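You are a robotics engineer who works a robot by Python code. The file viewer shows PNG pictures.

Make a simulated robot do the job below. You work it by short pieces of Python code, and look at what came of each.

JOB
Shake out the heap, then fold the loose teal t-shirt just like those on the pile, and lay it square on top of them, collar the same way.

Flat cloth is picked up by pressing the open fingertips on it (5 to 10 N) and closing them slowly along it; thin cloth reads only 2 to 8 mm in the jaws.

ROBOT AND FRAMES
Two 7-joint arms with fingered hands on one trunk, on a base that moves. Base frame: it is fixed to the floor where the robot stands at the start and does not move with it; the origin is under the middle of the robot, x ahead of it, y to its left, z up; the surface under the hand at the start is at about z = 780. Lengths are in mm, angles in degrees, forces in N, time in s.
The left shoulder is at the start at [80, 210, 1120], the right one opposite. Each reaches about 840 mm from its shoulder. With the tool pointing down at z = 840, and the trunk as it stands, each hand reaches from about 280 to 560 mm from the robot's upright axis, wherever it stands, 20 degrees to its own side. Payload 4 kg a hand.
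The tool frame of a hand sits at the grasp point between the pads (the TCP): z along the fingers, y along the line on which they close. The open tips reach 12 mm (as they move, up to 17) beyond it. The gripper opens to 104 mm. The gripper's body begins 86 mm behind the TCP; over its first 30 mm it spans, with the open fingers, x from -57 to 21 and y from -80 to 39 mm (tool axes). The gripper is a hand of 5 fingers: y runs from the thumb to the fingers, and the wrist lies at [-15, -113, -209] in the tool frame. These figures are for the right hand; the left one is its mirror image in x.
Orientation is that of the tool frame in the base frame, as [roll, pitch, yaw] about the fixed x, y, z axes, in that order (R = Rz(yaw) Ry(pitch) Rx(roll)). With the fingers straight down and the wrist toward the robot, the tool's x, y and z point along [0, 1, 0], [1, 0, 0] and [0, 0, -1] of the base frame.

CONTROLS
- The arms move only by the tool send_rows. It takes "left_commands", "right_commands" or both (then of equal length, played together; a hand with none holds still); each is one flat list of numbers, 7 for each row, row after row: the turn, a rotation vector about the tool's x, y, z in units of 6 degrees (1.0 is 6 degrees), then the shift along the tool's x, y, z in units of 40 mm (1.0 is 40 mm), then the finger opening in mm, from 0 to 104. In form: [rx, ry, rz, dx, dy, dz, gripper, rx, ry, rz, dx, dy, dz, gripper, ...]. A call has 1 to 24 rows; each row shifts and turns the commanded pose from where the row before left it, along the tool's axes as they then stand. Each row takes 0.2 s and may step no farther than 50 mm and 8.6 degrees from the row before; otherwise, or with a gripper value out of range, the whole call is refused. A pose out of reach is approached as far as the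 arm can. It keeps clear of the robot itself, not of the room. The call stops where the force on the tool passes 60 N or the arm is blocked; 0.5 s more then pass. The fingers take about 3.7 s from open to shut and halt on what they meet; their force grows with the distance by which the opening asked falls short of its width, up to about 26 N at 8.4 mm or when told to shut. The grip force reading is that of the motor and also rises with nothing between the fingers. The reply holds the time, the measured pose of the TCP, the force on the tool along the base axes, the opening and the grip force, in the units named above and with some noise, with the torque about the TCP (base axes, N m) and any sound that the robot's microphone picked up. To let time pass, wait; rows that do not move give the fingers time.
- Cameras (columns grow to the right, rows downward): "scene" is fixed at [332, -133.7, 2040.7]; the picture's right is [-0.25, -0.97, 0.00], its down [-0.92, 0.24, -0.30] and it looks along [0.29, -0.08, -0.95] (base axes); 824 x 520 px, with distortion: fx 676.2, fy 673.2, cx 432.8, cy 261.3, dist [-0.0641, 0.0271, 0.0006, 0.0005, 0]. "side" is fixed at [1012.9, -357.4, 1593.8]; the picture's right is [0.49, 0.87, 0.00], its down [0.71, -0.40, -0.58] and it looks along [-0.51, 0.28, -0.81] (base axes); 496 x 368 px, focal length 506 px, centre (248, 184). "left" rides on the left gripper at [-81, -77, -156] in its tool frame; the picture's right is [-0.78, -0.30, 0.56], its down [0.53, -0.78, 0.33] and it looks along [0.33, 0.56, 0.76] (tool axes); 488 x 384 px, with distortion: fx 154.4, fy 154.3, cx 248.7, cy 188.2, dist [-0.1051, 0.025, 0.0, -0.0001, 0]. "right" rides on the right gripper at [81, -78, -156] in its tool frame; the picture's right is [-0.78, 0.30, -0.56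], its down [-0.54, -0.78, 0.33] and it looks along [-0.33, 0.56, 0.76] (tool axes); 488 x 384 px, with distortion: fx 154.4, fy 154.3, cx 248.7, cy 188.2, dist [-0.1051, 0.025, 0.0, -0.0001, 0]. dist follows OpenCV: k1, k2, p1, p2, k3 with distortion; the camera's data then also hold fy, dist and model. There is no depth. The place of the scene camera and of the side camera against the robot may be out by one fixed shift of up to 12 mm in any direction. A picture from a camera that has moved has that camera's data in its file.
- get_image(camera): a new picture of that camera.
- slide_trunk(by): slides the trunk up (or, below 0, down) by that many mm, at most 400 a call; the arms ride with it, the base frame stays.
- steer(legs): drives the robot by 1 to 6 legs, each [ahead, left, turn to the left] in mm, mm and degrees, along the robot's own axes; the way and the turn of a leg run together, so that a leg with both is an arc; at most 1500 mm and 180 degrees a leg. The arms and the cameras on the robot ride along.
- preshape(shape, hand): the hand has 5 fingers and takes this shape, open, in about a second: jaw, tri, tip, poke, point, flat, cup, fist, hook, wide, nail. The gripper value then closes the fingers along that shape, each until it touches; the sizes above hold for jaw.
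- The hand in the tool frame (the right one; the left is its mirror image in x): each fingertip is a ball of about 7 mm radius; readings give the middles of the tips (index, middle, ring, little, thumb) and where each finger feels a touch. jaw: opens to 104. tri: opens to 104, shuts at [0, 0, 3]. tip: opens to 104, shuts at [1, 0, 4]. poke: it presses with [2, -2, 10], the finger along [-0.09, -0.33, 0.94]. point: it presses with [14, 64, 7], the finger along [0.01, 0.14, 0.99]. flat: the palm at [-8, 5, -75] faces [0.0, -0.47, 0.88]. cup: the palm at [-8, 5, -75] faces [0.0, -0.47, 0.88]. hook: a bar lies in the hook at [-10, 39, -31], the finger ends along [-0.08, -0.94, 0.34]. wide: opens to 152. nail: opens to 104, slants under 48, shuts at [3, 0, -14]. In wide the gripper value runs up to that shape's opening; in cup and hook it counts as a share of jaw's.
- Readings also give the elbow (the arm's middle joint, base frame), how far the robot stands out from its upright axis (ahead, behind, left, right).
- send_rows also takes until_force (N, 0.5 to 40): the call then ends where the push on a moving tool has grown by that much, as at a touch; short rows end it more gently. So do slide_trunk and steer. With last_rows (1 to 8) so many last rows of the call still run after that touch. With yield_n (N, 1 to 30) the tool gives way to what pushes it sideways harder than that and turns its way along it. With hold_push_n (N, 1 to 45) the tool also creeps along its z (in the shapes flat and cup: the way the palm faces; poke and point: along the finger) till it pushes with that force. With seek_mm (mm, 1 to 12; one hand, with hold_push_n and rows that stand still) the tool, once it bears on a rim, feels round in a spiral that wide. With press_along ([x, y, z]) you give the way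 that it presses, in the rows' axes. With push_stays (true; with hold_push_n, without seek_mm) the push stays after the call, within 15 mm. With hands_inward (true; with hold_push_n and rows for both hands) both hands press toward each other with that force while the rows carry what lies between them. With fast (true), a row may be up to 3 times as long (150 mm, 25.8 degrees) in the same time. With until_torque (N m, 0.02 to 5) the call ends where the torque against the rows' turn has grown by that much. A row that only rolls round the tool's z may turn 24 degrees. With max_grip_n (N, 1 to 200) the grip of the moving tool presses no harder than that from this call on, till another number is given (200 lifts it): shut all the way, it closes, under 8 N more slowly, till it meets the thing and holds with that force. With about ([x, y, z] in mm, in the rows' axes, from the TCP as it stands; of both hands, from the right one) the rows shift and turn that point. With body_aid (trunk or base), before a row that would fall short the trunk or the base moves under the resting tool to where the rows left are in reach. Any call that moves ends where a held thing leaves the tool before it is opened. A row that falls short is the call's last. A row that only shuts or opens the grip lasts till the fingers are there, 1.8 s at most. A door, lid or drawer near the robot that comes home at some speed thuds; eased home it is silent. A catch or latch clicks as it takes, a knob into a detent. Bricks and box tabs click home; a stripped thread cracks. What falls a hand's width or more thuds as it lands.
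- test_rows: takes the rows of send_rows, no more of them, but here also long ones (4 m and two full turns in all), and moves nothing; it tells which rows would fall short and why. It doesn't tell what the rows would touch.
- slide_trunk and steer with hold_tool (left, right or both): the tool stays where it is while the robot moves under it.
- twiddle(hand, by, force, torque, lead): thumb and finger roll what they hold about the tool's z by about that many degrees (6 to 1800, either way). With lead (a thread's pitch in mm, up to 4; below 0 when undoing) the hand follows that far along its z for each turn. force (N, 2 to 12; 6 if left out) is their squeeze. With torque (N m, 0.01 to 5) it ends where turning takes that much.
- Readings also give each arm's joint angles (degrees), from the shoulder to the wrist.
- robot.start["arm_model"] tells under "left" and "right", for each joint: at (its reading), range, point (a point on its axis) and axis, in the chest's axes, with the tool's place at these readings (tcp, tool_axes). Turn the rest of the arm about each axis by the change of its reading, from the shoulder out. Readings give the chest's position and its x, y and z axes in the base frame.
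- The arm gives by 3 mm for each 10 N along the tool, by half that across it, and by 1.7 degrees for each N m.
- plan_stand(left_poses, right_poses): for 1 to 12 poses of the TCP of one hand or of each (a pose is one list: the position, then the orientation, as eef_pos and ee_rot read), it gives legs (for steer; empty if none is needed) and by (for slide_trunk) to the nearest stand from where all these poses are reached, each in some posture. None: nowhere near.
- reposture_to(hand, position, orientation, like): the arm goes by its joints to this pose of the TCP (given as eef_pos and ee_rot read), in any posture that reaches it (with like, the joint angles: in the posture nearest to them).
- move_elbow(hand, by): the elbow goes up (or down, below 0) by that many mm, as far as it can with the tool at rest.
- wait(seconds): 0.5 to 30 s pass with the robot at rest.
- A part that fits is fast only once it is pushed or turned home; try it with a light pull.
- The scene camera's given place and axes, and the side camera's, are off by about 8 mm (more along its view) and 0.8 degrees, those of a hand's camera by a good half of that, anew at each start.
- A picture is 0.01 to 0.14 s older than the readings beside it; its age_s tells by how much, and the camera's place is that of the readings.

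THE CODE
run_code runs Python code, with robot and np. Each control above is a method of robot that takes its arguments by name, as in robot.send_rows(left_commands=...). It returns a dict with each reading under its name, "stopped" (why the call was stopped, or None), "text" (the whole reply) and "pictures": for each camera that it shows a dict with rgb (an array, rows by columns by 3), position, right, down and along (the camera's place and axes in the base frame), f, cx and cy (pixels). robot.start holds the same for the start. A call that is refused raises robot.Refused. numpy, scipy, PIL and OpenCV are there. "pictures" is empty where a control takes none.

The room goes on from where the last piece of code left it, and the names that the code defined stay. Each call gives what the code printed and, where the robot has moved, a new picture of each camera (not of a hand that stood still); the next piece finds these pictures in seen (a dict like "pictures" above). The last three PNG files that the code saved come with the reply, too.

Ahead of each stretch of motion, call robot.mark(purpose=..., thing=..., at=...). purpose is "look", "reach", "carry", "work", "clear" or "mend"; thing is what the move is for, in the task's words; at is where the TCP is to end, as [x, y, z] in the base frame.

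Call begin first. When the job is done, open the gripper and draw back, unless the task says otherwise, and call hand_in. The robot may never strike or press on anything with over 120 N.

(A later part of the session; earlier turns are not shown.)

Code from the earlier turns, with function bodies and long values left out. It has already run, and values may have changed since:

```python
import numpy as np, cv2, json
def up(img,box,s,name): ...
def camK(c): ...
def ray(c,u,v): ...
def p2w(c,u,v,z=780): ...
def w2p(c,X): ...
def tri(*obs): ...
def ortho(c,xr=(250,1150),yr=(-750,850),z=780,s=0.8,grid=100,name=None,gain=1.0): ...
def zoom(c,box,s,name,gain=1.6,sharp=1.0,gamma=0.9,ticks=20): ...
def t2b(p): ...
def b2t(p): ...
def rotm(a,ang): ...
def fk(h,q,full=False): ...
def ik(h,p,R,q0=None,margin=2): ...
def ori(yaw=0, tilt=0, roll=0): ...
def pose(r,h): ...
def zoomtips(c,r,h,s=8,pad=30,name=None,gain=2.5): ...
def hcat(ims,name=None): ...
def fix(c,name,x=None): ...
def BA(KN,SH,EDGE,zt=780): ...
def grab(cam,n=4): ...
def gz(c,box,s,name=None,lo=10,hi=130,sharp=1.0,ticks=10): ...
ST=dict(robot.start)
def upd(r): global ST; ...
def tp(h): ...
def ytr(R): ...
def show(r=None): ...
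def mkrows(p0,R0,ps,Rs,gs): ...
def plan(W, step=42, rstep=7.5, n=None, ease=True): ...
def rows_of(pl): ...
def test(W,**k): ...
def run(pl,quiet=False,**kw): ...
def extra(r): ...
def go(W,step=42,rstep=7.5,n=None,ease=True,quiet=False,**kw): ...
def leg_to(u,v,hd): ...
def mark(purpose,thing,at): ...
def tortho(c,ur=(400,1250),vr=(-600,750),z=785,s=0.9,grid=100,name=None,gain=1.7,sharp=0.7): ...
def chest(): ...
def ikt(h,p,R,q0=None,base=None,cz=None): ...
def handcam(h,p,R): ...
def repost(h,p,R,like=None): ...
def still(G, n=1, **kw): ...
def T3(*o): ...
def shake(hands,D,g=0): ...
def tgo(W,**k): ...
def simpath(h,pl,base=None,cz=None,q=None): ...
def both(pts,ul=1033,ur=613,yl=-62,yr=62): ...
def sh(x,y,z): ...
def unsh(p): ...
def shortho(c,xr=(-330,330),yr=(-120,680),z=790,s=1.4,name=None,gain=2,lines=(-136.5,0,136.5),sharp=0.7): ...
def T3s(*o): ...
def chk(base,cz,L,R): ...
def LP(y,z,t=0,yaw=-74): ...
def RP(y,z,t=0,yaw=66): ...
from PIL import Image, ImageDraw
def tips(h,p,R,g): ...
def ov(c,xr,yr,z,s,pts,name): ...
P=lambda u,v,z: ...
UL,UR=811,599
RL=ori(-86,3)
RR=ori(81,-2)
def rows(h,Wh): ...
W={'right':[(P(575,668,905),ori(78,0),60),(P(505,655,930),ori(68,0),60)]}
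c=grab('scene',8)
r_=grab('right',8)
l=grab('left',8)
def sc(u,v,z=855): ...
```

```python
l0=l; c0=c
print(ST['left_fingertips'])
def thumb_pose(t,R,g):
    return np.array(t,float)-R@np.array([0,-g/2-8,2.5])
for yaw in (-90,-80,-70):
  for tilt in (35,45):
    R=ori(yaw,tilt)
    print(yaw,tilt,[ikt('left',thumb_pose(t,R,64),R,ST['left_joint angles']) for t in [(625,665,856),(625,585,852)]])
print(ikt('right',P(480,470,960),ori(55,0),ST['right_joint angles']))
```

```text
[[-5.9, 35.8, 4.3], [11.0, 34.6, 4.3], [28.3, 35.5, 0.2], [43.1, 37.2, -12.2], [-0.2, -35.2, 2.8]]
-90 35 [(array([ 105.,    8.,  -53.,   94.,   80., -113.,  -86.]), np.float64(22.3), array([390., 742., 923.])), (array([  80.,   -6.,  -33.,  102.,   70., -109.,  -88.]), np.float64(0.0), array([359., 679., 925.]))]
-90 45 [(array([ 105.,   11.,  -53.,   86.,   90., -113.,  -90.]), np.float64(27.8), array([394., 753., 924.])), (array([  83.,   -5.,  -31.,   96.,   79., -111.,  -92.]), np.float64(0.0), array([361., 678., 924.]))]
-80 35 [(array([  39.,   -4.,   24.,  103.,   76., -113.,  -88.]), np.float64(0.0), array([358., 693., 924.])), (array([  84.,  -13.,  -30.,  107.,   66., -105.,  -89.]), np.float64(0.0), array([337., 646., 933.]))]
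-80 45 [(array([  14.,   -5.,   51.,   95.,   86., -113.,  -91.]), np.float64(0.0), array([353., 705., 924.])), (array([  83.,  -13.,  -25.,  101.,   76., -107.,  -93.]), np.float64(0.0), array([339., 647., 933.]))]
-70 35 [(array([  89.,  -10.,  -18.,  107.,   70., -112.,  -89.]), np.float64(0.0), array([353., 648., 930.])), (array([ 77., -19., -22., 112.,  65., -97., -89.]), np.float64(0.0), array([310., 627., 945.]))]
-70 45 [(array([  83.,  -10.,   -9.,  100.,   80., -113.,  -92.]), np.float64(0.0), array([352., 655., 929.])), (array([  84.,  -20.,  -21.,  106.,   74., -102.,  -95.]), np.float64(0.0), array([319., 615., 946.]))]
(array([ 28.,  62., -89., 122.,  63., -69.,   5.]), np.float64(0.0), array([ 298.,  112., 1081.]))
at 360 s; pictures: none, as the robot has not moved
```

```python
for b in [(90,590,-31),(70,590,-31),(100,640,-31),(60,640,-31),(90,600,-22),(40,590,-31)]:
    R=ori(-86,45)
    out=[ikt('left',thumb_pose(t,R,64),R,(65,30,-40,70,86,-90,-85),base=b,cz=1222) for t in [(625,690,870),(625,580,852),(690,600,852)]]
    print(b,[(o[0].astype(int).tolist(),round(float(o[1]),1),o[2].astype(int).tolist()) for o in out])
```

```text
(90, 590, -31) [([76, 25, -32, 70, 95, -101, -90], 0.0, [336, 817, 942]), ([66, 19, -37, 74, 93, -86, -90], 0.0, [326, 788, 933]), ([58, 32, -33, 56, 99, -85, -95], 0.0, [390, 808, 959])]
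(70, 590, -31) [([74, 29, -33, 65, 97, -99, -92], 0.0, [333, 827, 950]), ([63, 23, -36, 69, 95, -84, -91], 0.0, [326, 795, 939]), ([55, 36, -32, 50, 101, -85, -97], 0.0, [391, 808, 970])]
(100, 640, -31) [([74, 20, -35, 76, 93, -96, -88], 0.0, [331, 847, 934]), ([62, 16, -40, 77, 92, -78, -88], 0.0, [329, 827, 930]), ([54, 29, -35, 61, 99, -79, -93], 0.0, [393, 844, 952])]
(60, 640, -31) [([68, 27, -34, 67, 97, -92, -90], 0.0, [327, 864, 948]), ([55, 24, -37, 68, 97, -76, -90], 0.0, [330, 837, 942]), ([48, 37, -31, 48, 102, -79, -97], 0.0, [394, 840, 973])]
(90, 600, -22) [([63, 28, -37, 67, 98, -94, -91], 0.0, [328, 858, 949]), ([51, 24, -40, 69, 97, -78, -90], 0.0, [329, 830, 941]), ([42, 37, -34, 50, 103, -80, -97], 0.0, [393, 835, 971])]
(40, 590, -31) [([69, 34, -32, 57, 99, -98, -94], 0.0, [331, 835, 964]), ([58, 29, -34, 61, 98, -83, -93], 0.0, [326, 801, 951]), ([50, 43, -29, 39, 102, -86, -101], 0.0, [393, 803, 990])]
at 360 s; pictures: none, as the robot has not moved
```

```python
mark('mend','teal t-shirt, near shoulder rolled under',np.array([628,625,892.]))
r=robot.steer(legs=[leg_to(85,600,-31.2)]); upd(r); show(r)
RT_=ori(-88,45)
pl,Rl=tp('left'); pr,Rr=tp('right')
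pt=thumb_pose((628,657,859),RT_,70)
W={'left':[(pl*0.5+pt*0.5+np.array([0,10,14]),ori(-87,22),62),(pt,RT_,70)],
   'right':[(P(385,560,945),ori(55,0),60),(P(385,430,955),ori(40,0),60)]}
r=tgo(W,step=32,rstep=6)
c=grab('scene',6); l=grab('left',8)
zoom(l,(180,100,400,300),4.6,'a.png',2.0,ticks=10)
tortho(c,(500,900),(270,760),860,2.2,50,'b.png',1.9)
```

```text
l [680.7 702.9 891.3] ytr [-86.    3.2   0.2] g 54.9 gf 0.0 F [ 0.8 -0.3  1.6] q [72, 44, -48, 76, 72, -94, -71]
r [371.8 689.4 929.8] ytr [68.2 -0.1 -0.1] g 59.5 gf 0.0 F [ 0.5  0.2 -0.7] q [-15, 62, -82, 97, 56, -64, 10]
t 361.4 base [ 84.7 599.8] -31.0 chest z 1222.0
9 rows
l [628.4 627.8 891.6] ytr [-87.8  45.    0.1] g 69.6 gf 0.1 F [0.8 0.6 2.2] q [74, 24, -38, 70, 97, -95, -91]
r [384.8 429.4 955. ] ytr [40.3  0.1  0.2] g 59.5 gf 0.0 F [ 1.2 -0.7 -3.1] q [38, 59, -86, 119, 61, -70, 4]
t 363.8 base [ 84.8 599.8] -31.0 chest z 1222.3
  | left joints allow a turn about the tool's z of: [100.0, -230.0]
  | right joints allow a turn about the tool's z of: [70.0, -190.0]
at 364 s; pictures: scene, right, left, side, a.png, b.png
```

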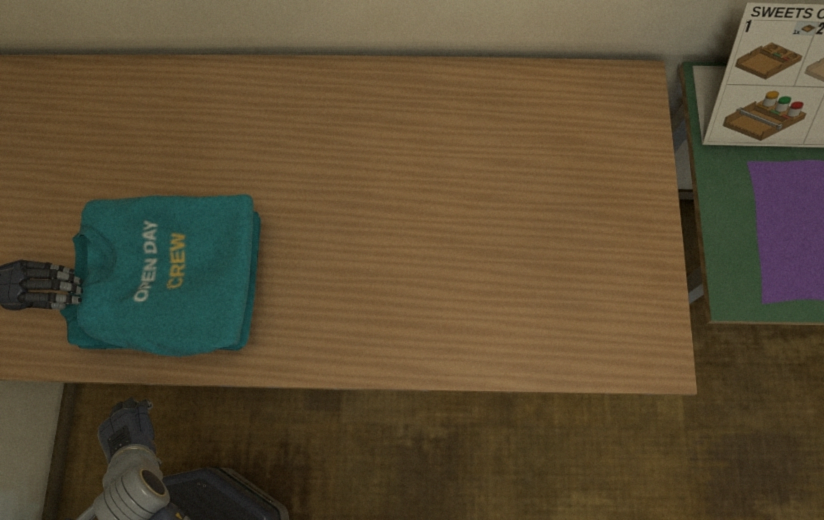

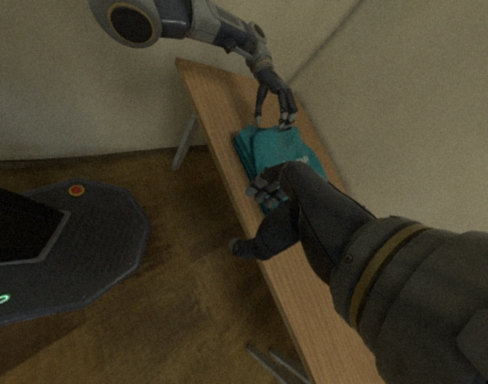

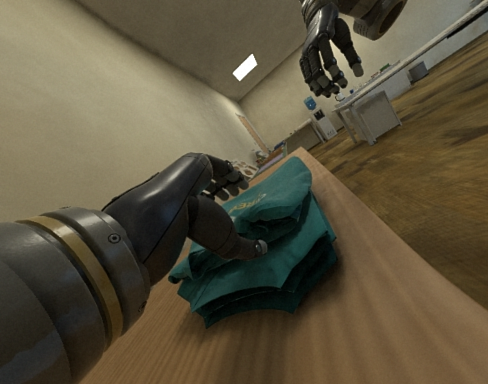

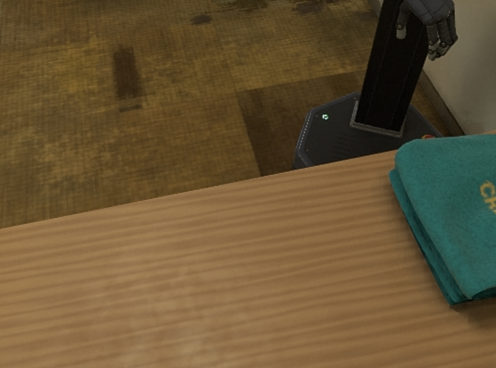

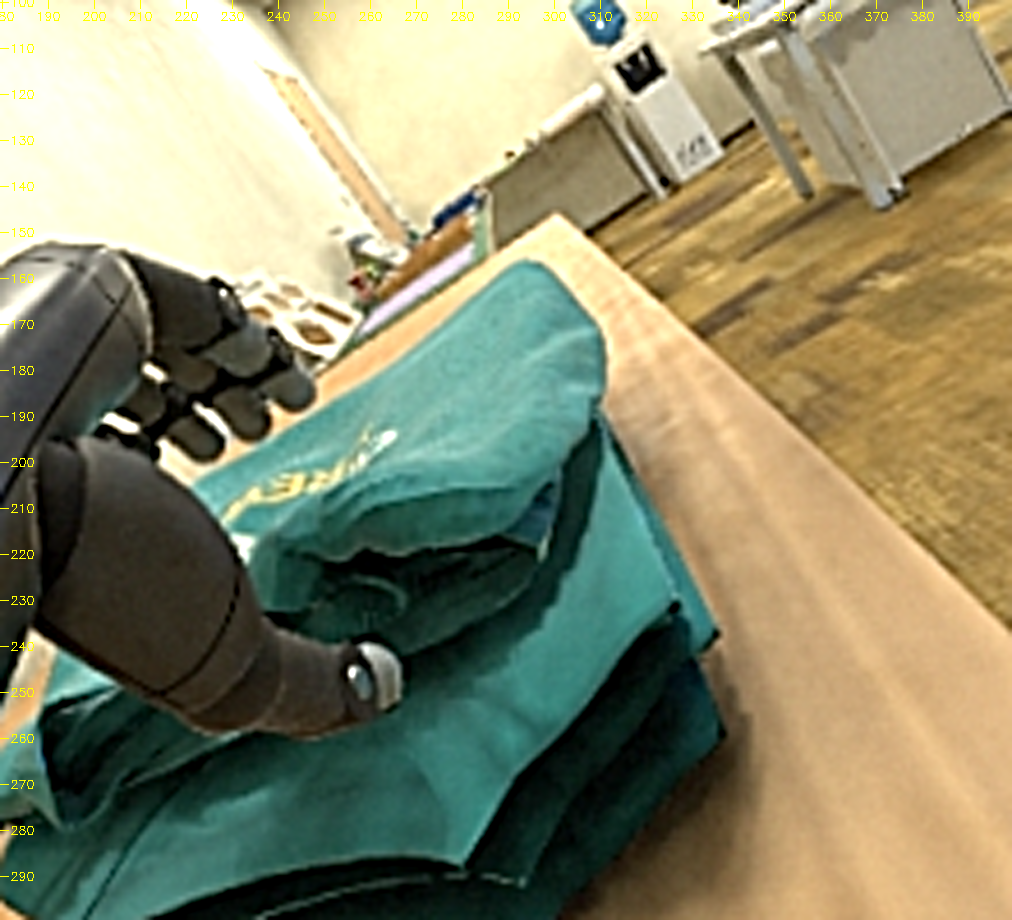

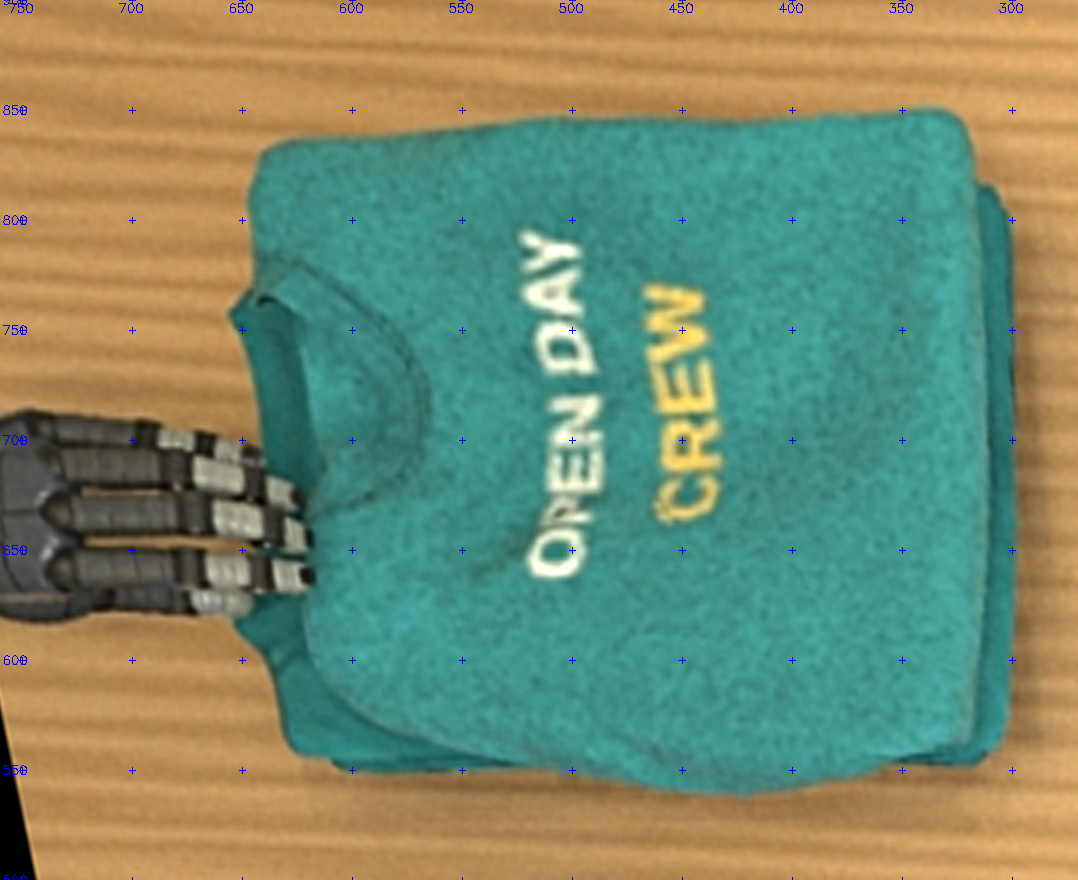

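```python
import cv2
def front(cam,v,ur,zr,s,name,gain=2.6,gam=0.75):
    us=np.arange(ur[1],ur[0],-1/s); zs=np.arange(zr[1],zr[0],-1/s)
    U,Z=np.meshgrid(us,zs)
    pts=np.stack([U,np.full_like(U,v),Z],-1).reshape(-1,3)
    a=np.radians(-15.4); Rz=np.array([[np.cos(a),-np.sin(a),0],[np.sin(a),np.cos(a),0],[0,0,1]])
    pb=pts@Rz.T
    d=pb-np.array(cam['position'])
    x=d@np.array(cam['right']); y=d@np.array(cam['down']); z=d@np.array(cam['along'])
    x/=z; y/=z; k=cam.get('dist',[0]*5); r2=x*x+y*y; f=1+k[0]*r2+k[1]*r2*r2
    px=(cam['f']*x*f+cam['cx']).reshape(U.shape).astype(np.float32); py=(cam.get('fy',cam['f'])*y*f+cam['cy']).reshape(U.shape).astype(np.float32)
    im=cv2.remap(np.asarray(cam['rgb']).astype(np.float32),px,py,cv2.INTER_CUBIC)
    im=np.clip(255*(np.clip(im*gain,0,None)/255)**gam,0,255).astype(np.uint8)
    I=Image.fromarray(im); D=ImageDraw.Draw(I)
    for u in range(int(np.ceil(ur[0]/20)*20),ur[1],20):
        D.text(((ur[1]-u)*s-8,2),str(u),fill=(255,255,0))
        for z in range(int(np.ceil(zr[0]/10)*10),zr[1],10):
            X=(ur[1]-u)*s;Y=(zr[1]-z)*s; D.line([X-2,Y,X+2,Y],fill=(255,0,0)); D.line([X,Y-2,X,Y+2],fill=(255,0,0))
    for z in range(int(np.ceil(zr[0]/10)*10),zr[1],10): D.text((2,(zr[1]-z)*s-5),str(z),fill=(255,255,0))
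    I.save(name)
print(np.round(t2b(np.array([100.,0,0])),1), b2t(np.array(l['position'])))
l=grab('left',12)
front(l,610,(550,740),(800,920),6,'a.png',gain=1.8)
front(l0,610,(550,740),(800,920),6,'b.png',gain=1.8)
print('small curl',T3((l0,364,116),(l,265,228)))
print('hem corner',T3((l0,408,103),(l,297,220)))
print('roll lower inner',T3((l0,368,109),(l,257,219)))
print('roll corner',T3((l0,409,87),(l,299,205)))
print('band lip',T3((l0,352,127),(l,240,233)))
print('hem far',T3((l0,288,193),(l,193,279)))
```

```text
[ 96.4 -26.6   0. ] [543.9 787.  943.5]
small curl ([635.0, 601.0, 852.0], [0.4, 0.4])
hem corner ([589.0, 612.0, 846.0], [1.0, 1.0])
roll lower inner ([634.0, 608.0, 871.0], [1.5, 1.5])
roll corner ([579.0, 598.0, 855.0], [2.1, 2.1])
band lip ([662.0, 619.0, 870.0], [0.6, 0.6])
hem far ([768.0, 644.0, 849.0], [1.2, 1.2])
at 364 s; pictures: a.png, b.png
```

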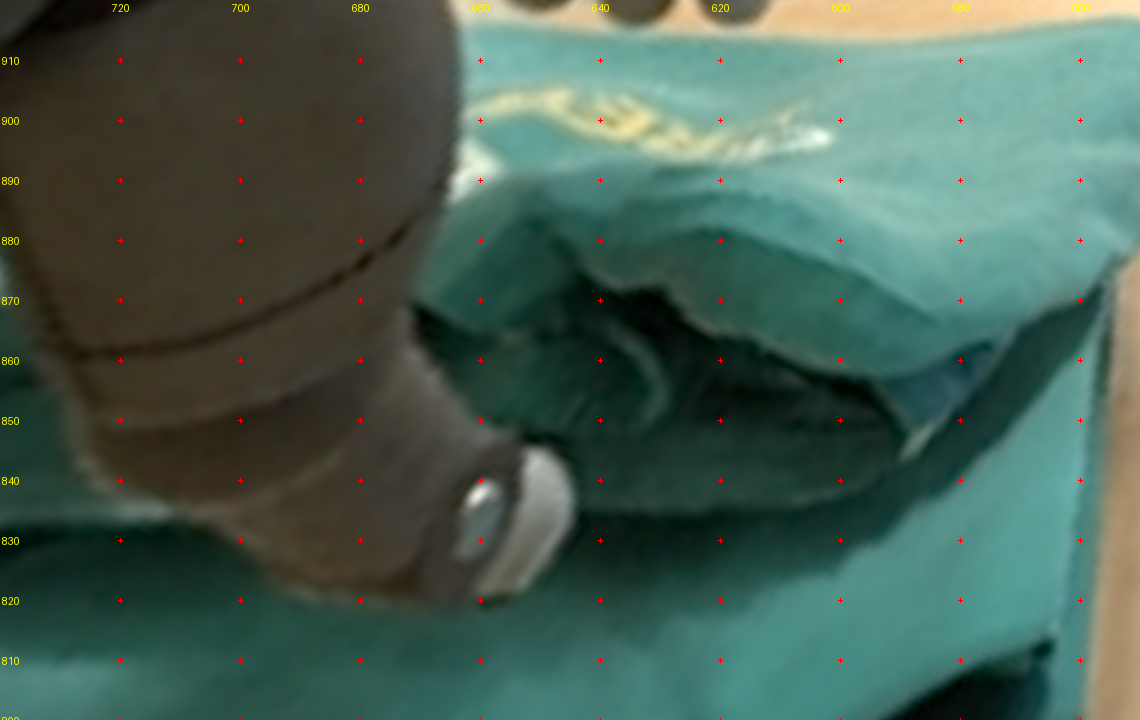

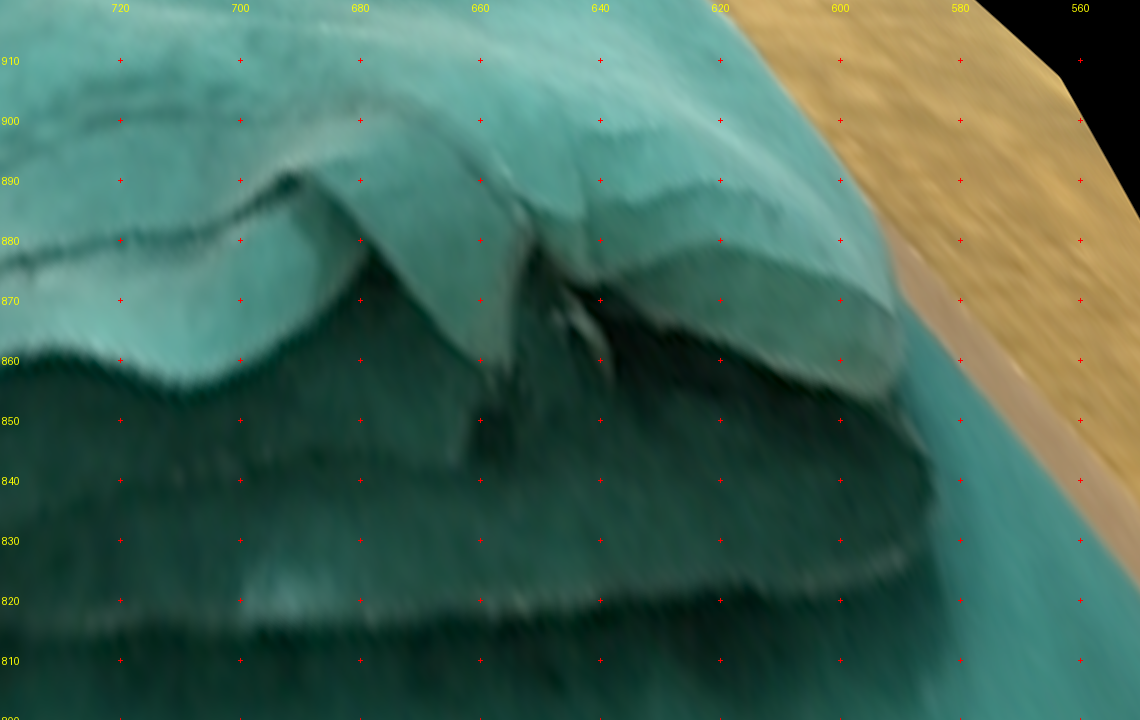

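```python
T=lambda u,v,z: thumb_pose((u,v,z),RT_,70)
W={'left':[(T(627,618,859),RT_,70),(T(627,596,862),RT_,70),(T(628,582,868),RT_,70),(T(630,584,890),RT_,70),(T(630,590,910),RT_,70)]}
r=tgo(W,step=9)
c=grab('scene',6); l=grab('left',8); r_=grab('right',6)
zoom(l,(170,150,350,320),5.6,'a.png',1.8,ticks=10)
tortho(c,(500,900),(270,760),860,2.2,50,'b.png',1.9)
zoom(r_,(220,80,320,190),8,'c.png',1.8,ticks=10)
```

```text
15 rows
l [630.6 561.8 942.3] ytr [-88.4  44.9   0. ] g 69.6 gf 0.1 F [ 1.2 -2.3  0.5] q [67, 25, -40, 80, 97, -86, -80]
r [384.8 429.5 955. ] ytr [40.3  0.1  0.2] g 59.5 gf 0.1 F [ 1.8 -0.6 -3.1] q [38, 59, -86, 119, 61, -70, 4]
t 367.1 base [ 84.7 599.8] -31.0 chest z 1221.6
  | left joints allow a turn about the tool's z of: [110.0, -210.0]
at 368 s; pictures: scene, left, side, a.png, b.png, c.png
```

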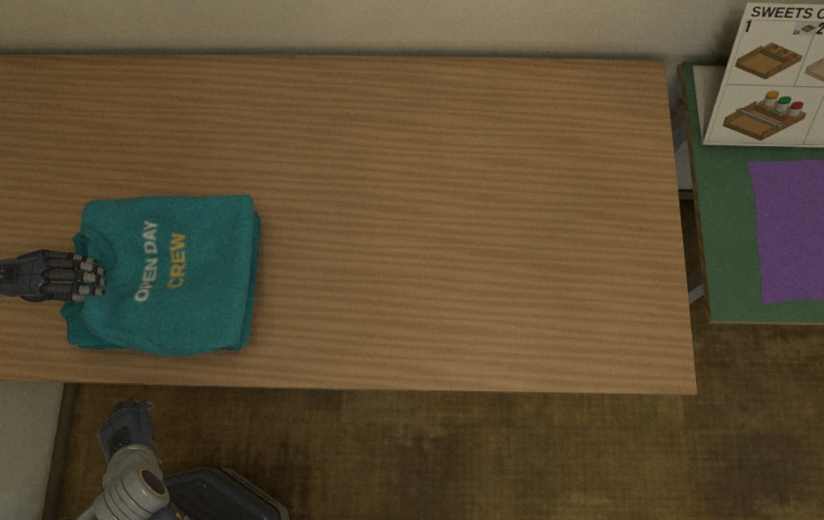

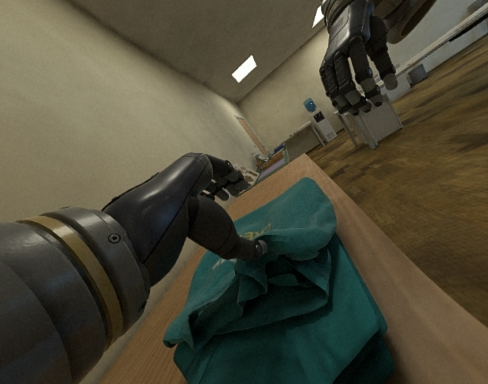

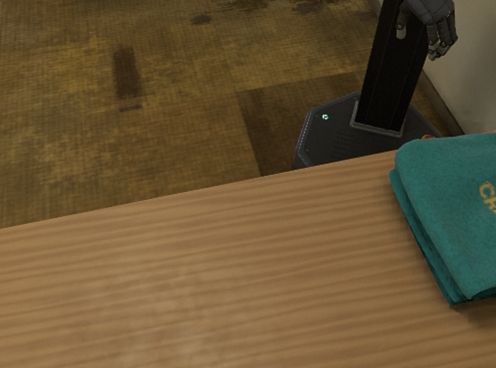

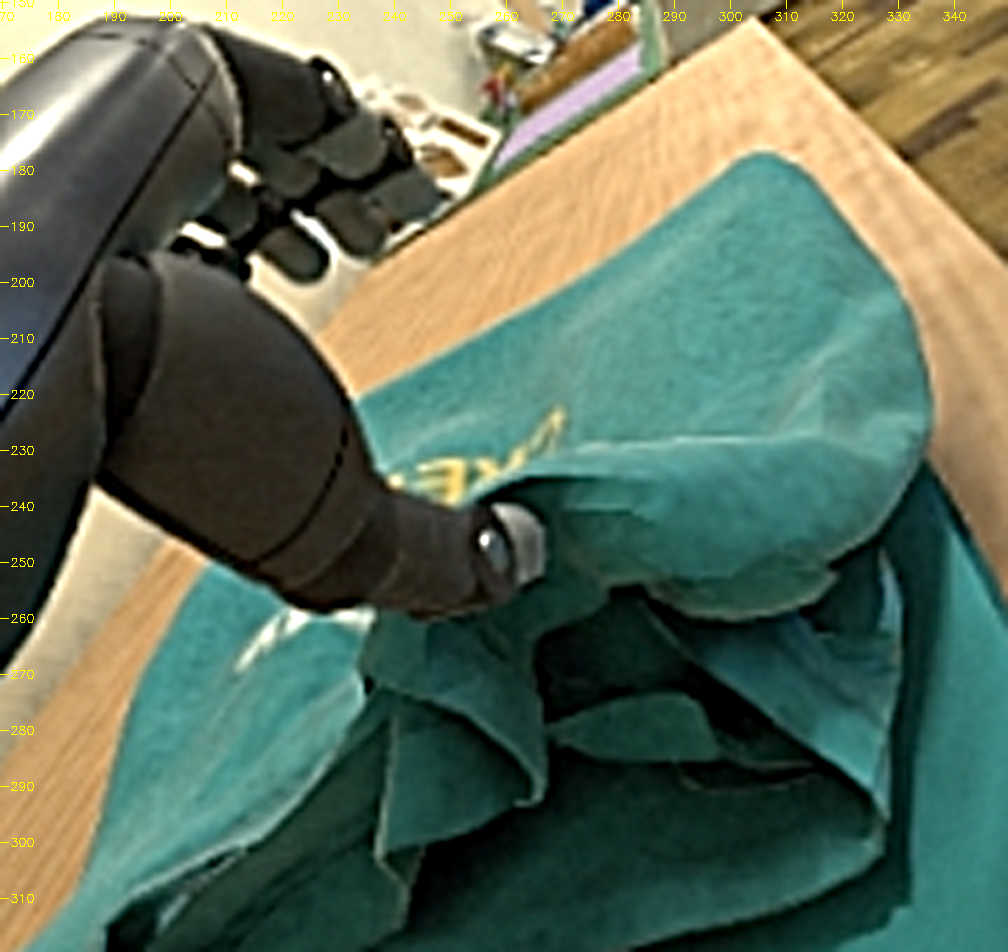

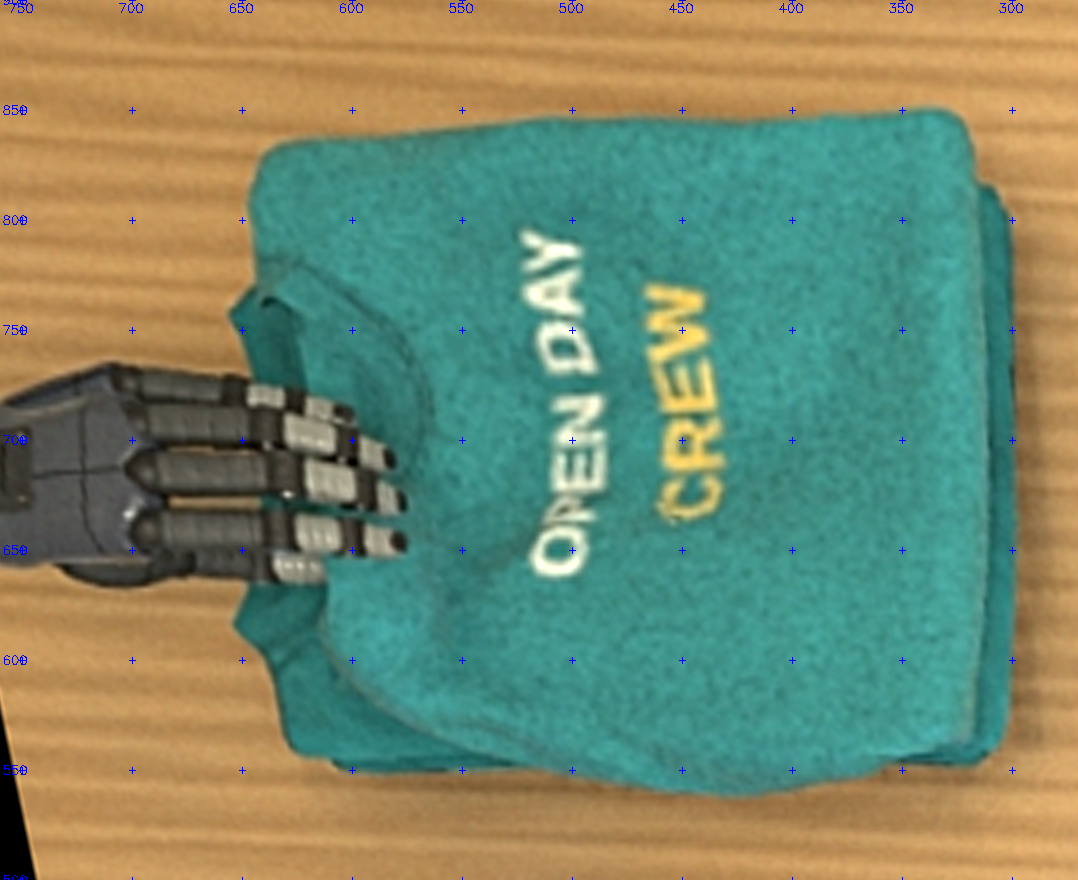

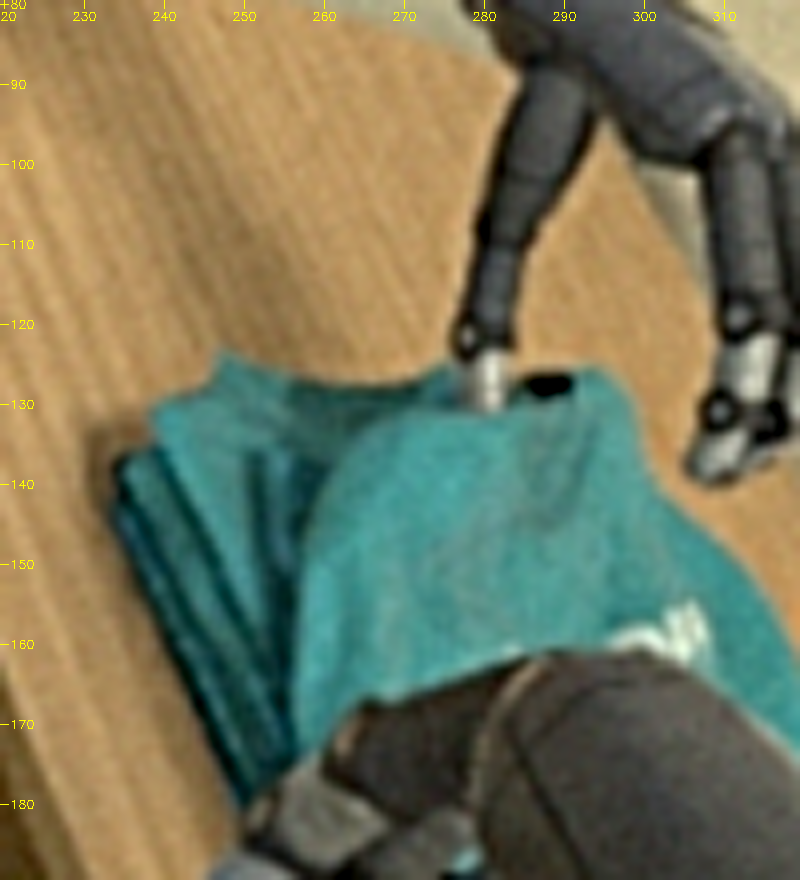

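```python
l=grab('left',14)
print(b2t(np.array(l['position'])))
front(l,600,(550,760),(810,940),5.5,'a.png',gain=1.8)
zoom(l,(150,215,345,370),5.6,'b.png',2.2,ticks=10)
for px in [(265,293),(238,302),(242,308),(236,272),(267,263),(282,255),(300,259),(327,298),(290,275)]:
    cp=b2t(np.array(l['position'])); q=b2t(p2w(l,*px,850)); d=q-cp
    print(px,[np.round(cp+d*(v-cp[1])/d[1]).tolist() for v in (585,600,615)])
```

```text
[547.8 721.6 994.3]
(265, 293) [[672.0, 585.0, 843.0], [658.0, 600.0, 860.0], [645.0, 615.0, 876.0]]
(238, 302) [[721.0, 585.0, 841.0], [702.0, 600.0, 858.0], [683.0, 615.0, 875.0]]
(242, 308) [[724.0, 585.0, 827.0], [705.0, 600.0, 846.0], [686.0, 615.0, 864.0]]
(236, 272) [[684.0, 585.0, 891.0], [669.0, 600.0, 902.0], [654.0, 615.0, 913.0]]
(267, 263) [[639.0, 585.0, 886.0], [629.0, 600.0, 898.0], [619.0, 615.0, 910.0]]
(282, 255) [[617.0, 585.0, 888.0], [610.0, 600.0, 900.0], [602.0, 615.0, 911.0]]
(300, 259) [[603.0, 585.0, 874.0], [597.0, 600.0, 887.0], [591.0, 615.0, 900.0]]
(327, 298) [[606.0, 585.0, 803.0], [600.0, 600.0, 824.0], [593.0, 615.0, 845.0]]
(290, 275) [[626.0, 585.0, 858.0], [617.0, 600.0, 873.0], [609.0, 615.0, 888.0]]
at 368 s; pictures: a.png, b.png
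```

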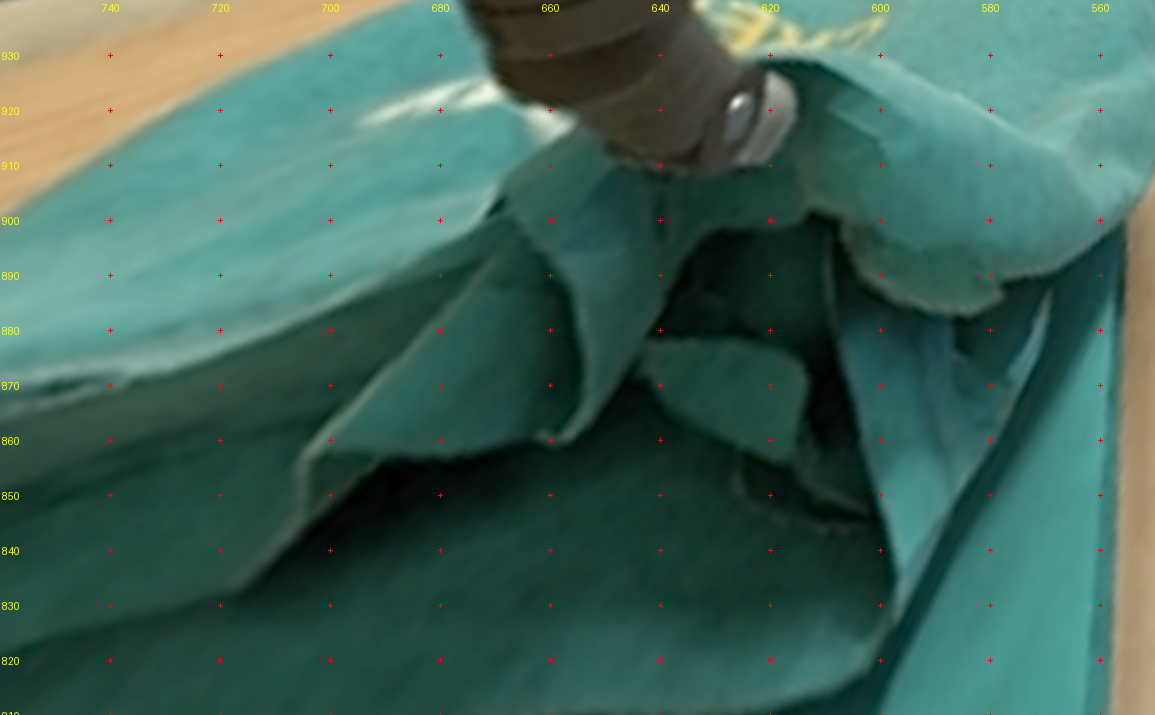

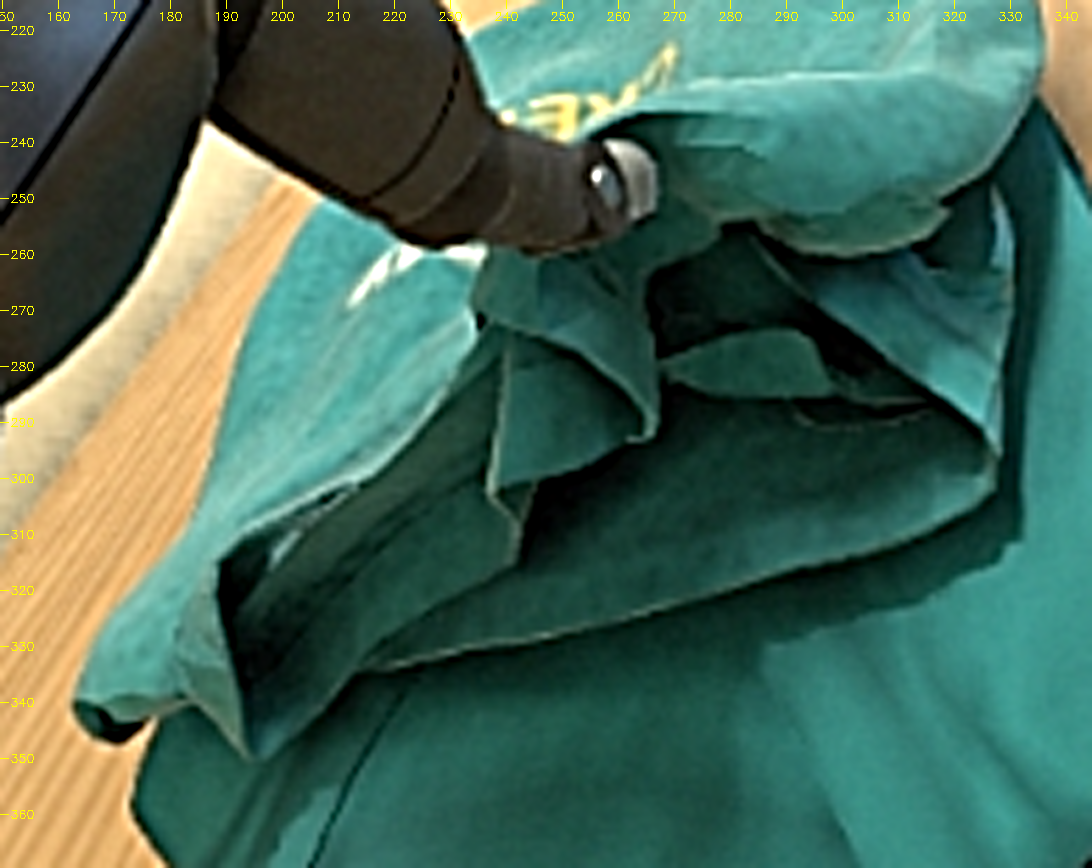

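```python
mark('mend','teal t-shirt, near shoulder rolled under',np.array([612,612,868.]))
WL=[]
for i in range(1,13):
    g=max(0,70-5.8*i)
    f=i/12
    WL.append((thumb_pose((630,590-4*f,910+1*f),RT_,g),RT_,g))
r=go({'left':WL},n=12,ease=False,quiet=True)
r=still({'left':[0,0]})
c=grab('scene',4); l=grab('left',8); r_=grab('right',6)
zoom(l,(160,150,350,330),5.4,'a.png',1.9,ticks=10)
zoom(r_,(220,80,320,190),8,'c.png',1.8,ticks=10)
```

```text
l [630.8 582.  918.5] ytr [-87.7  44.9  -0.1] g 0.0 gf 26.2 F [ 0.1 -1.6  1.5] q [69, 24, -39, 76, 97, -89, -84]
r [384.8 429.5 955. ] ytr [40.3  0.1  0.2] g 59.5 gf 0.1 F [ 1.7 -0.7 -1.7] q [38, 59, -86, 119, 61, -70, 4]
t 371.1 base [ 84.7 599.8] -31.0 chest z 1221.6
  | left_mean force: [-0.08, -2.25, 0.59]
  | right_mean force: [1.43, -0.94, -1.84]
  | left joints allow a turn about the tool's z of: [110.0, -220.0]
at 371 s; pictures: scene, left, side, a.png, c.png
```

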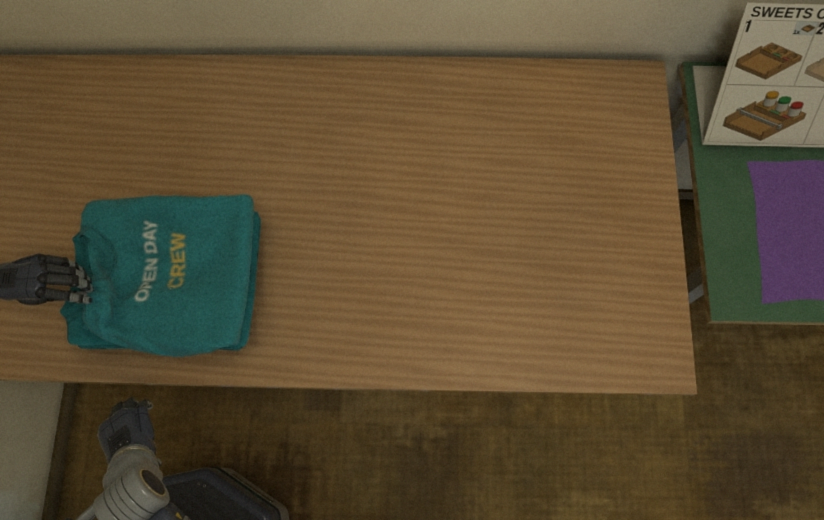

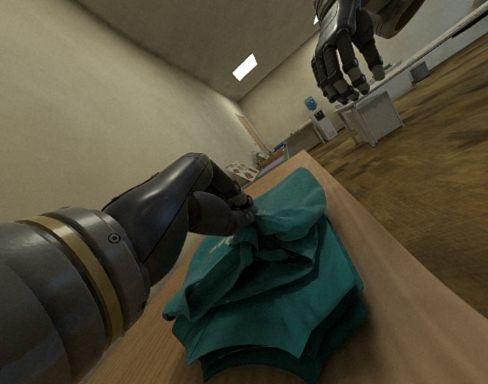

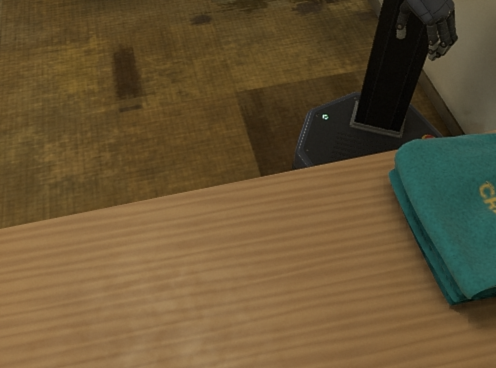

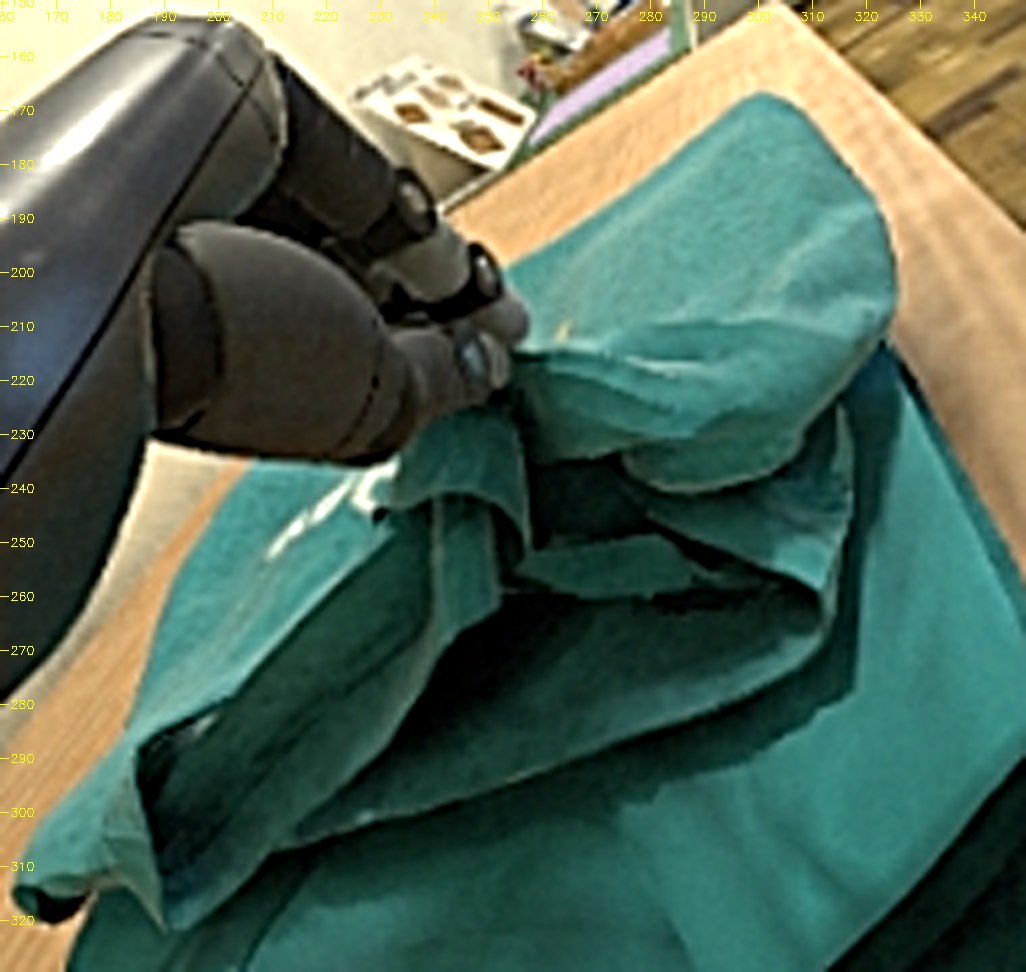

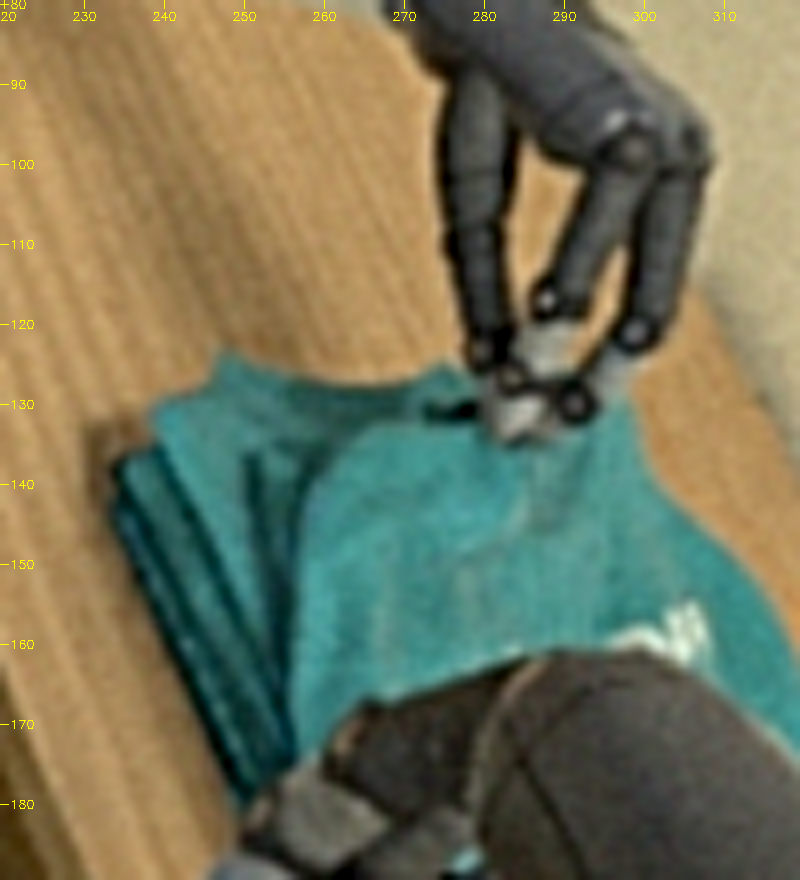

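```python
def tip_pose(t,R): return np.array(t,float)-R@np.array([0,0,5.])
R1=ori(-88,25); R2=ori(-88,4)
W={'left':[(tip_pose((627,586,915),R1),R1,0),(tip_pose((620,596,912),R2),R2,0)]}
r=tgo(W,step=10,rstep=6)
c=grab('scene',6); l=grab('left',8); r_=grab('right',6)
zoom(l,(180,120,380,300),5.2,'a.png',1.9,ticks=10)
tortho(c,(500,900),(270,760),860,2.2,50,'b.png',1.9)
zoom(r_,(220,80,320,190),8,'c.png',1.8,ticks=10)
```

```text
8 rows
l [619.8 595.7 916.6] ytr [-87.9   4.3   0. ] g 0.0 gf 26.0 F [ 2.2  0.6 -0.4] q [66, 37, -52, 94, 67, -92, -54]
r [384.8 429.5 955.1] ytr [40.3  0.1  0.2] g 59.5 gf 0.1 F [ 0.4 -0.9 -2.2] q [38, 59, -86, 119, 61, -70, 4]
t 373.5 base [ 84.7 599.8] -31.0 chest z 1222.1
  | left joints allow a turn about the tool's z of: [140.0, -120.0]
at 373 s; pictures: scene, left, side, a.png, b.png, c.png
```

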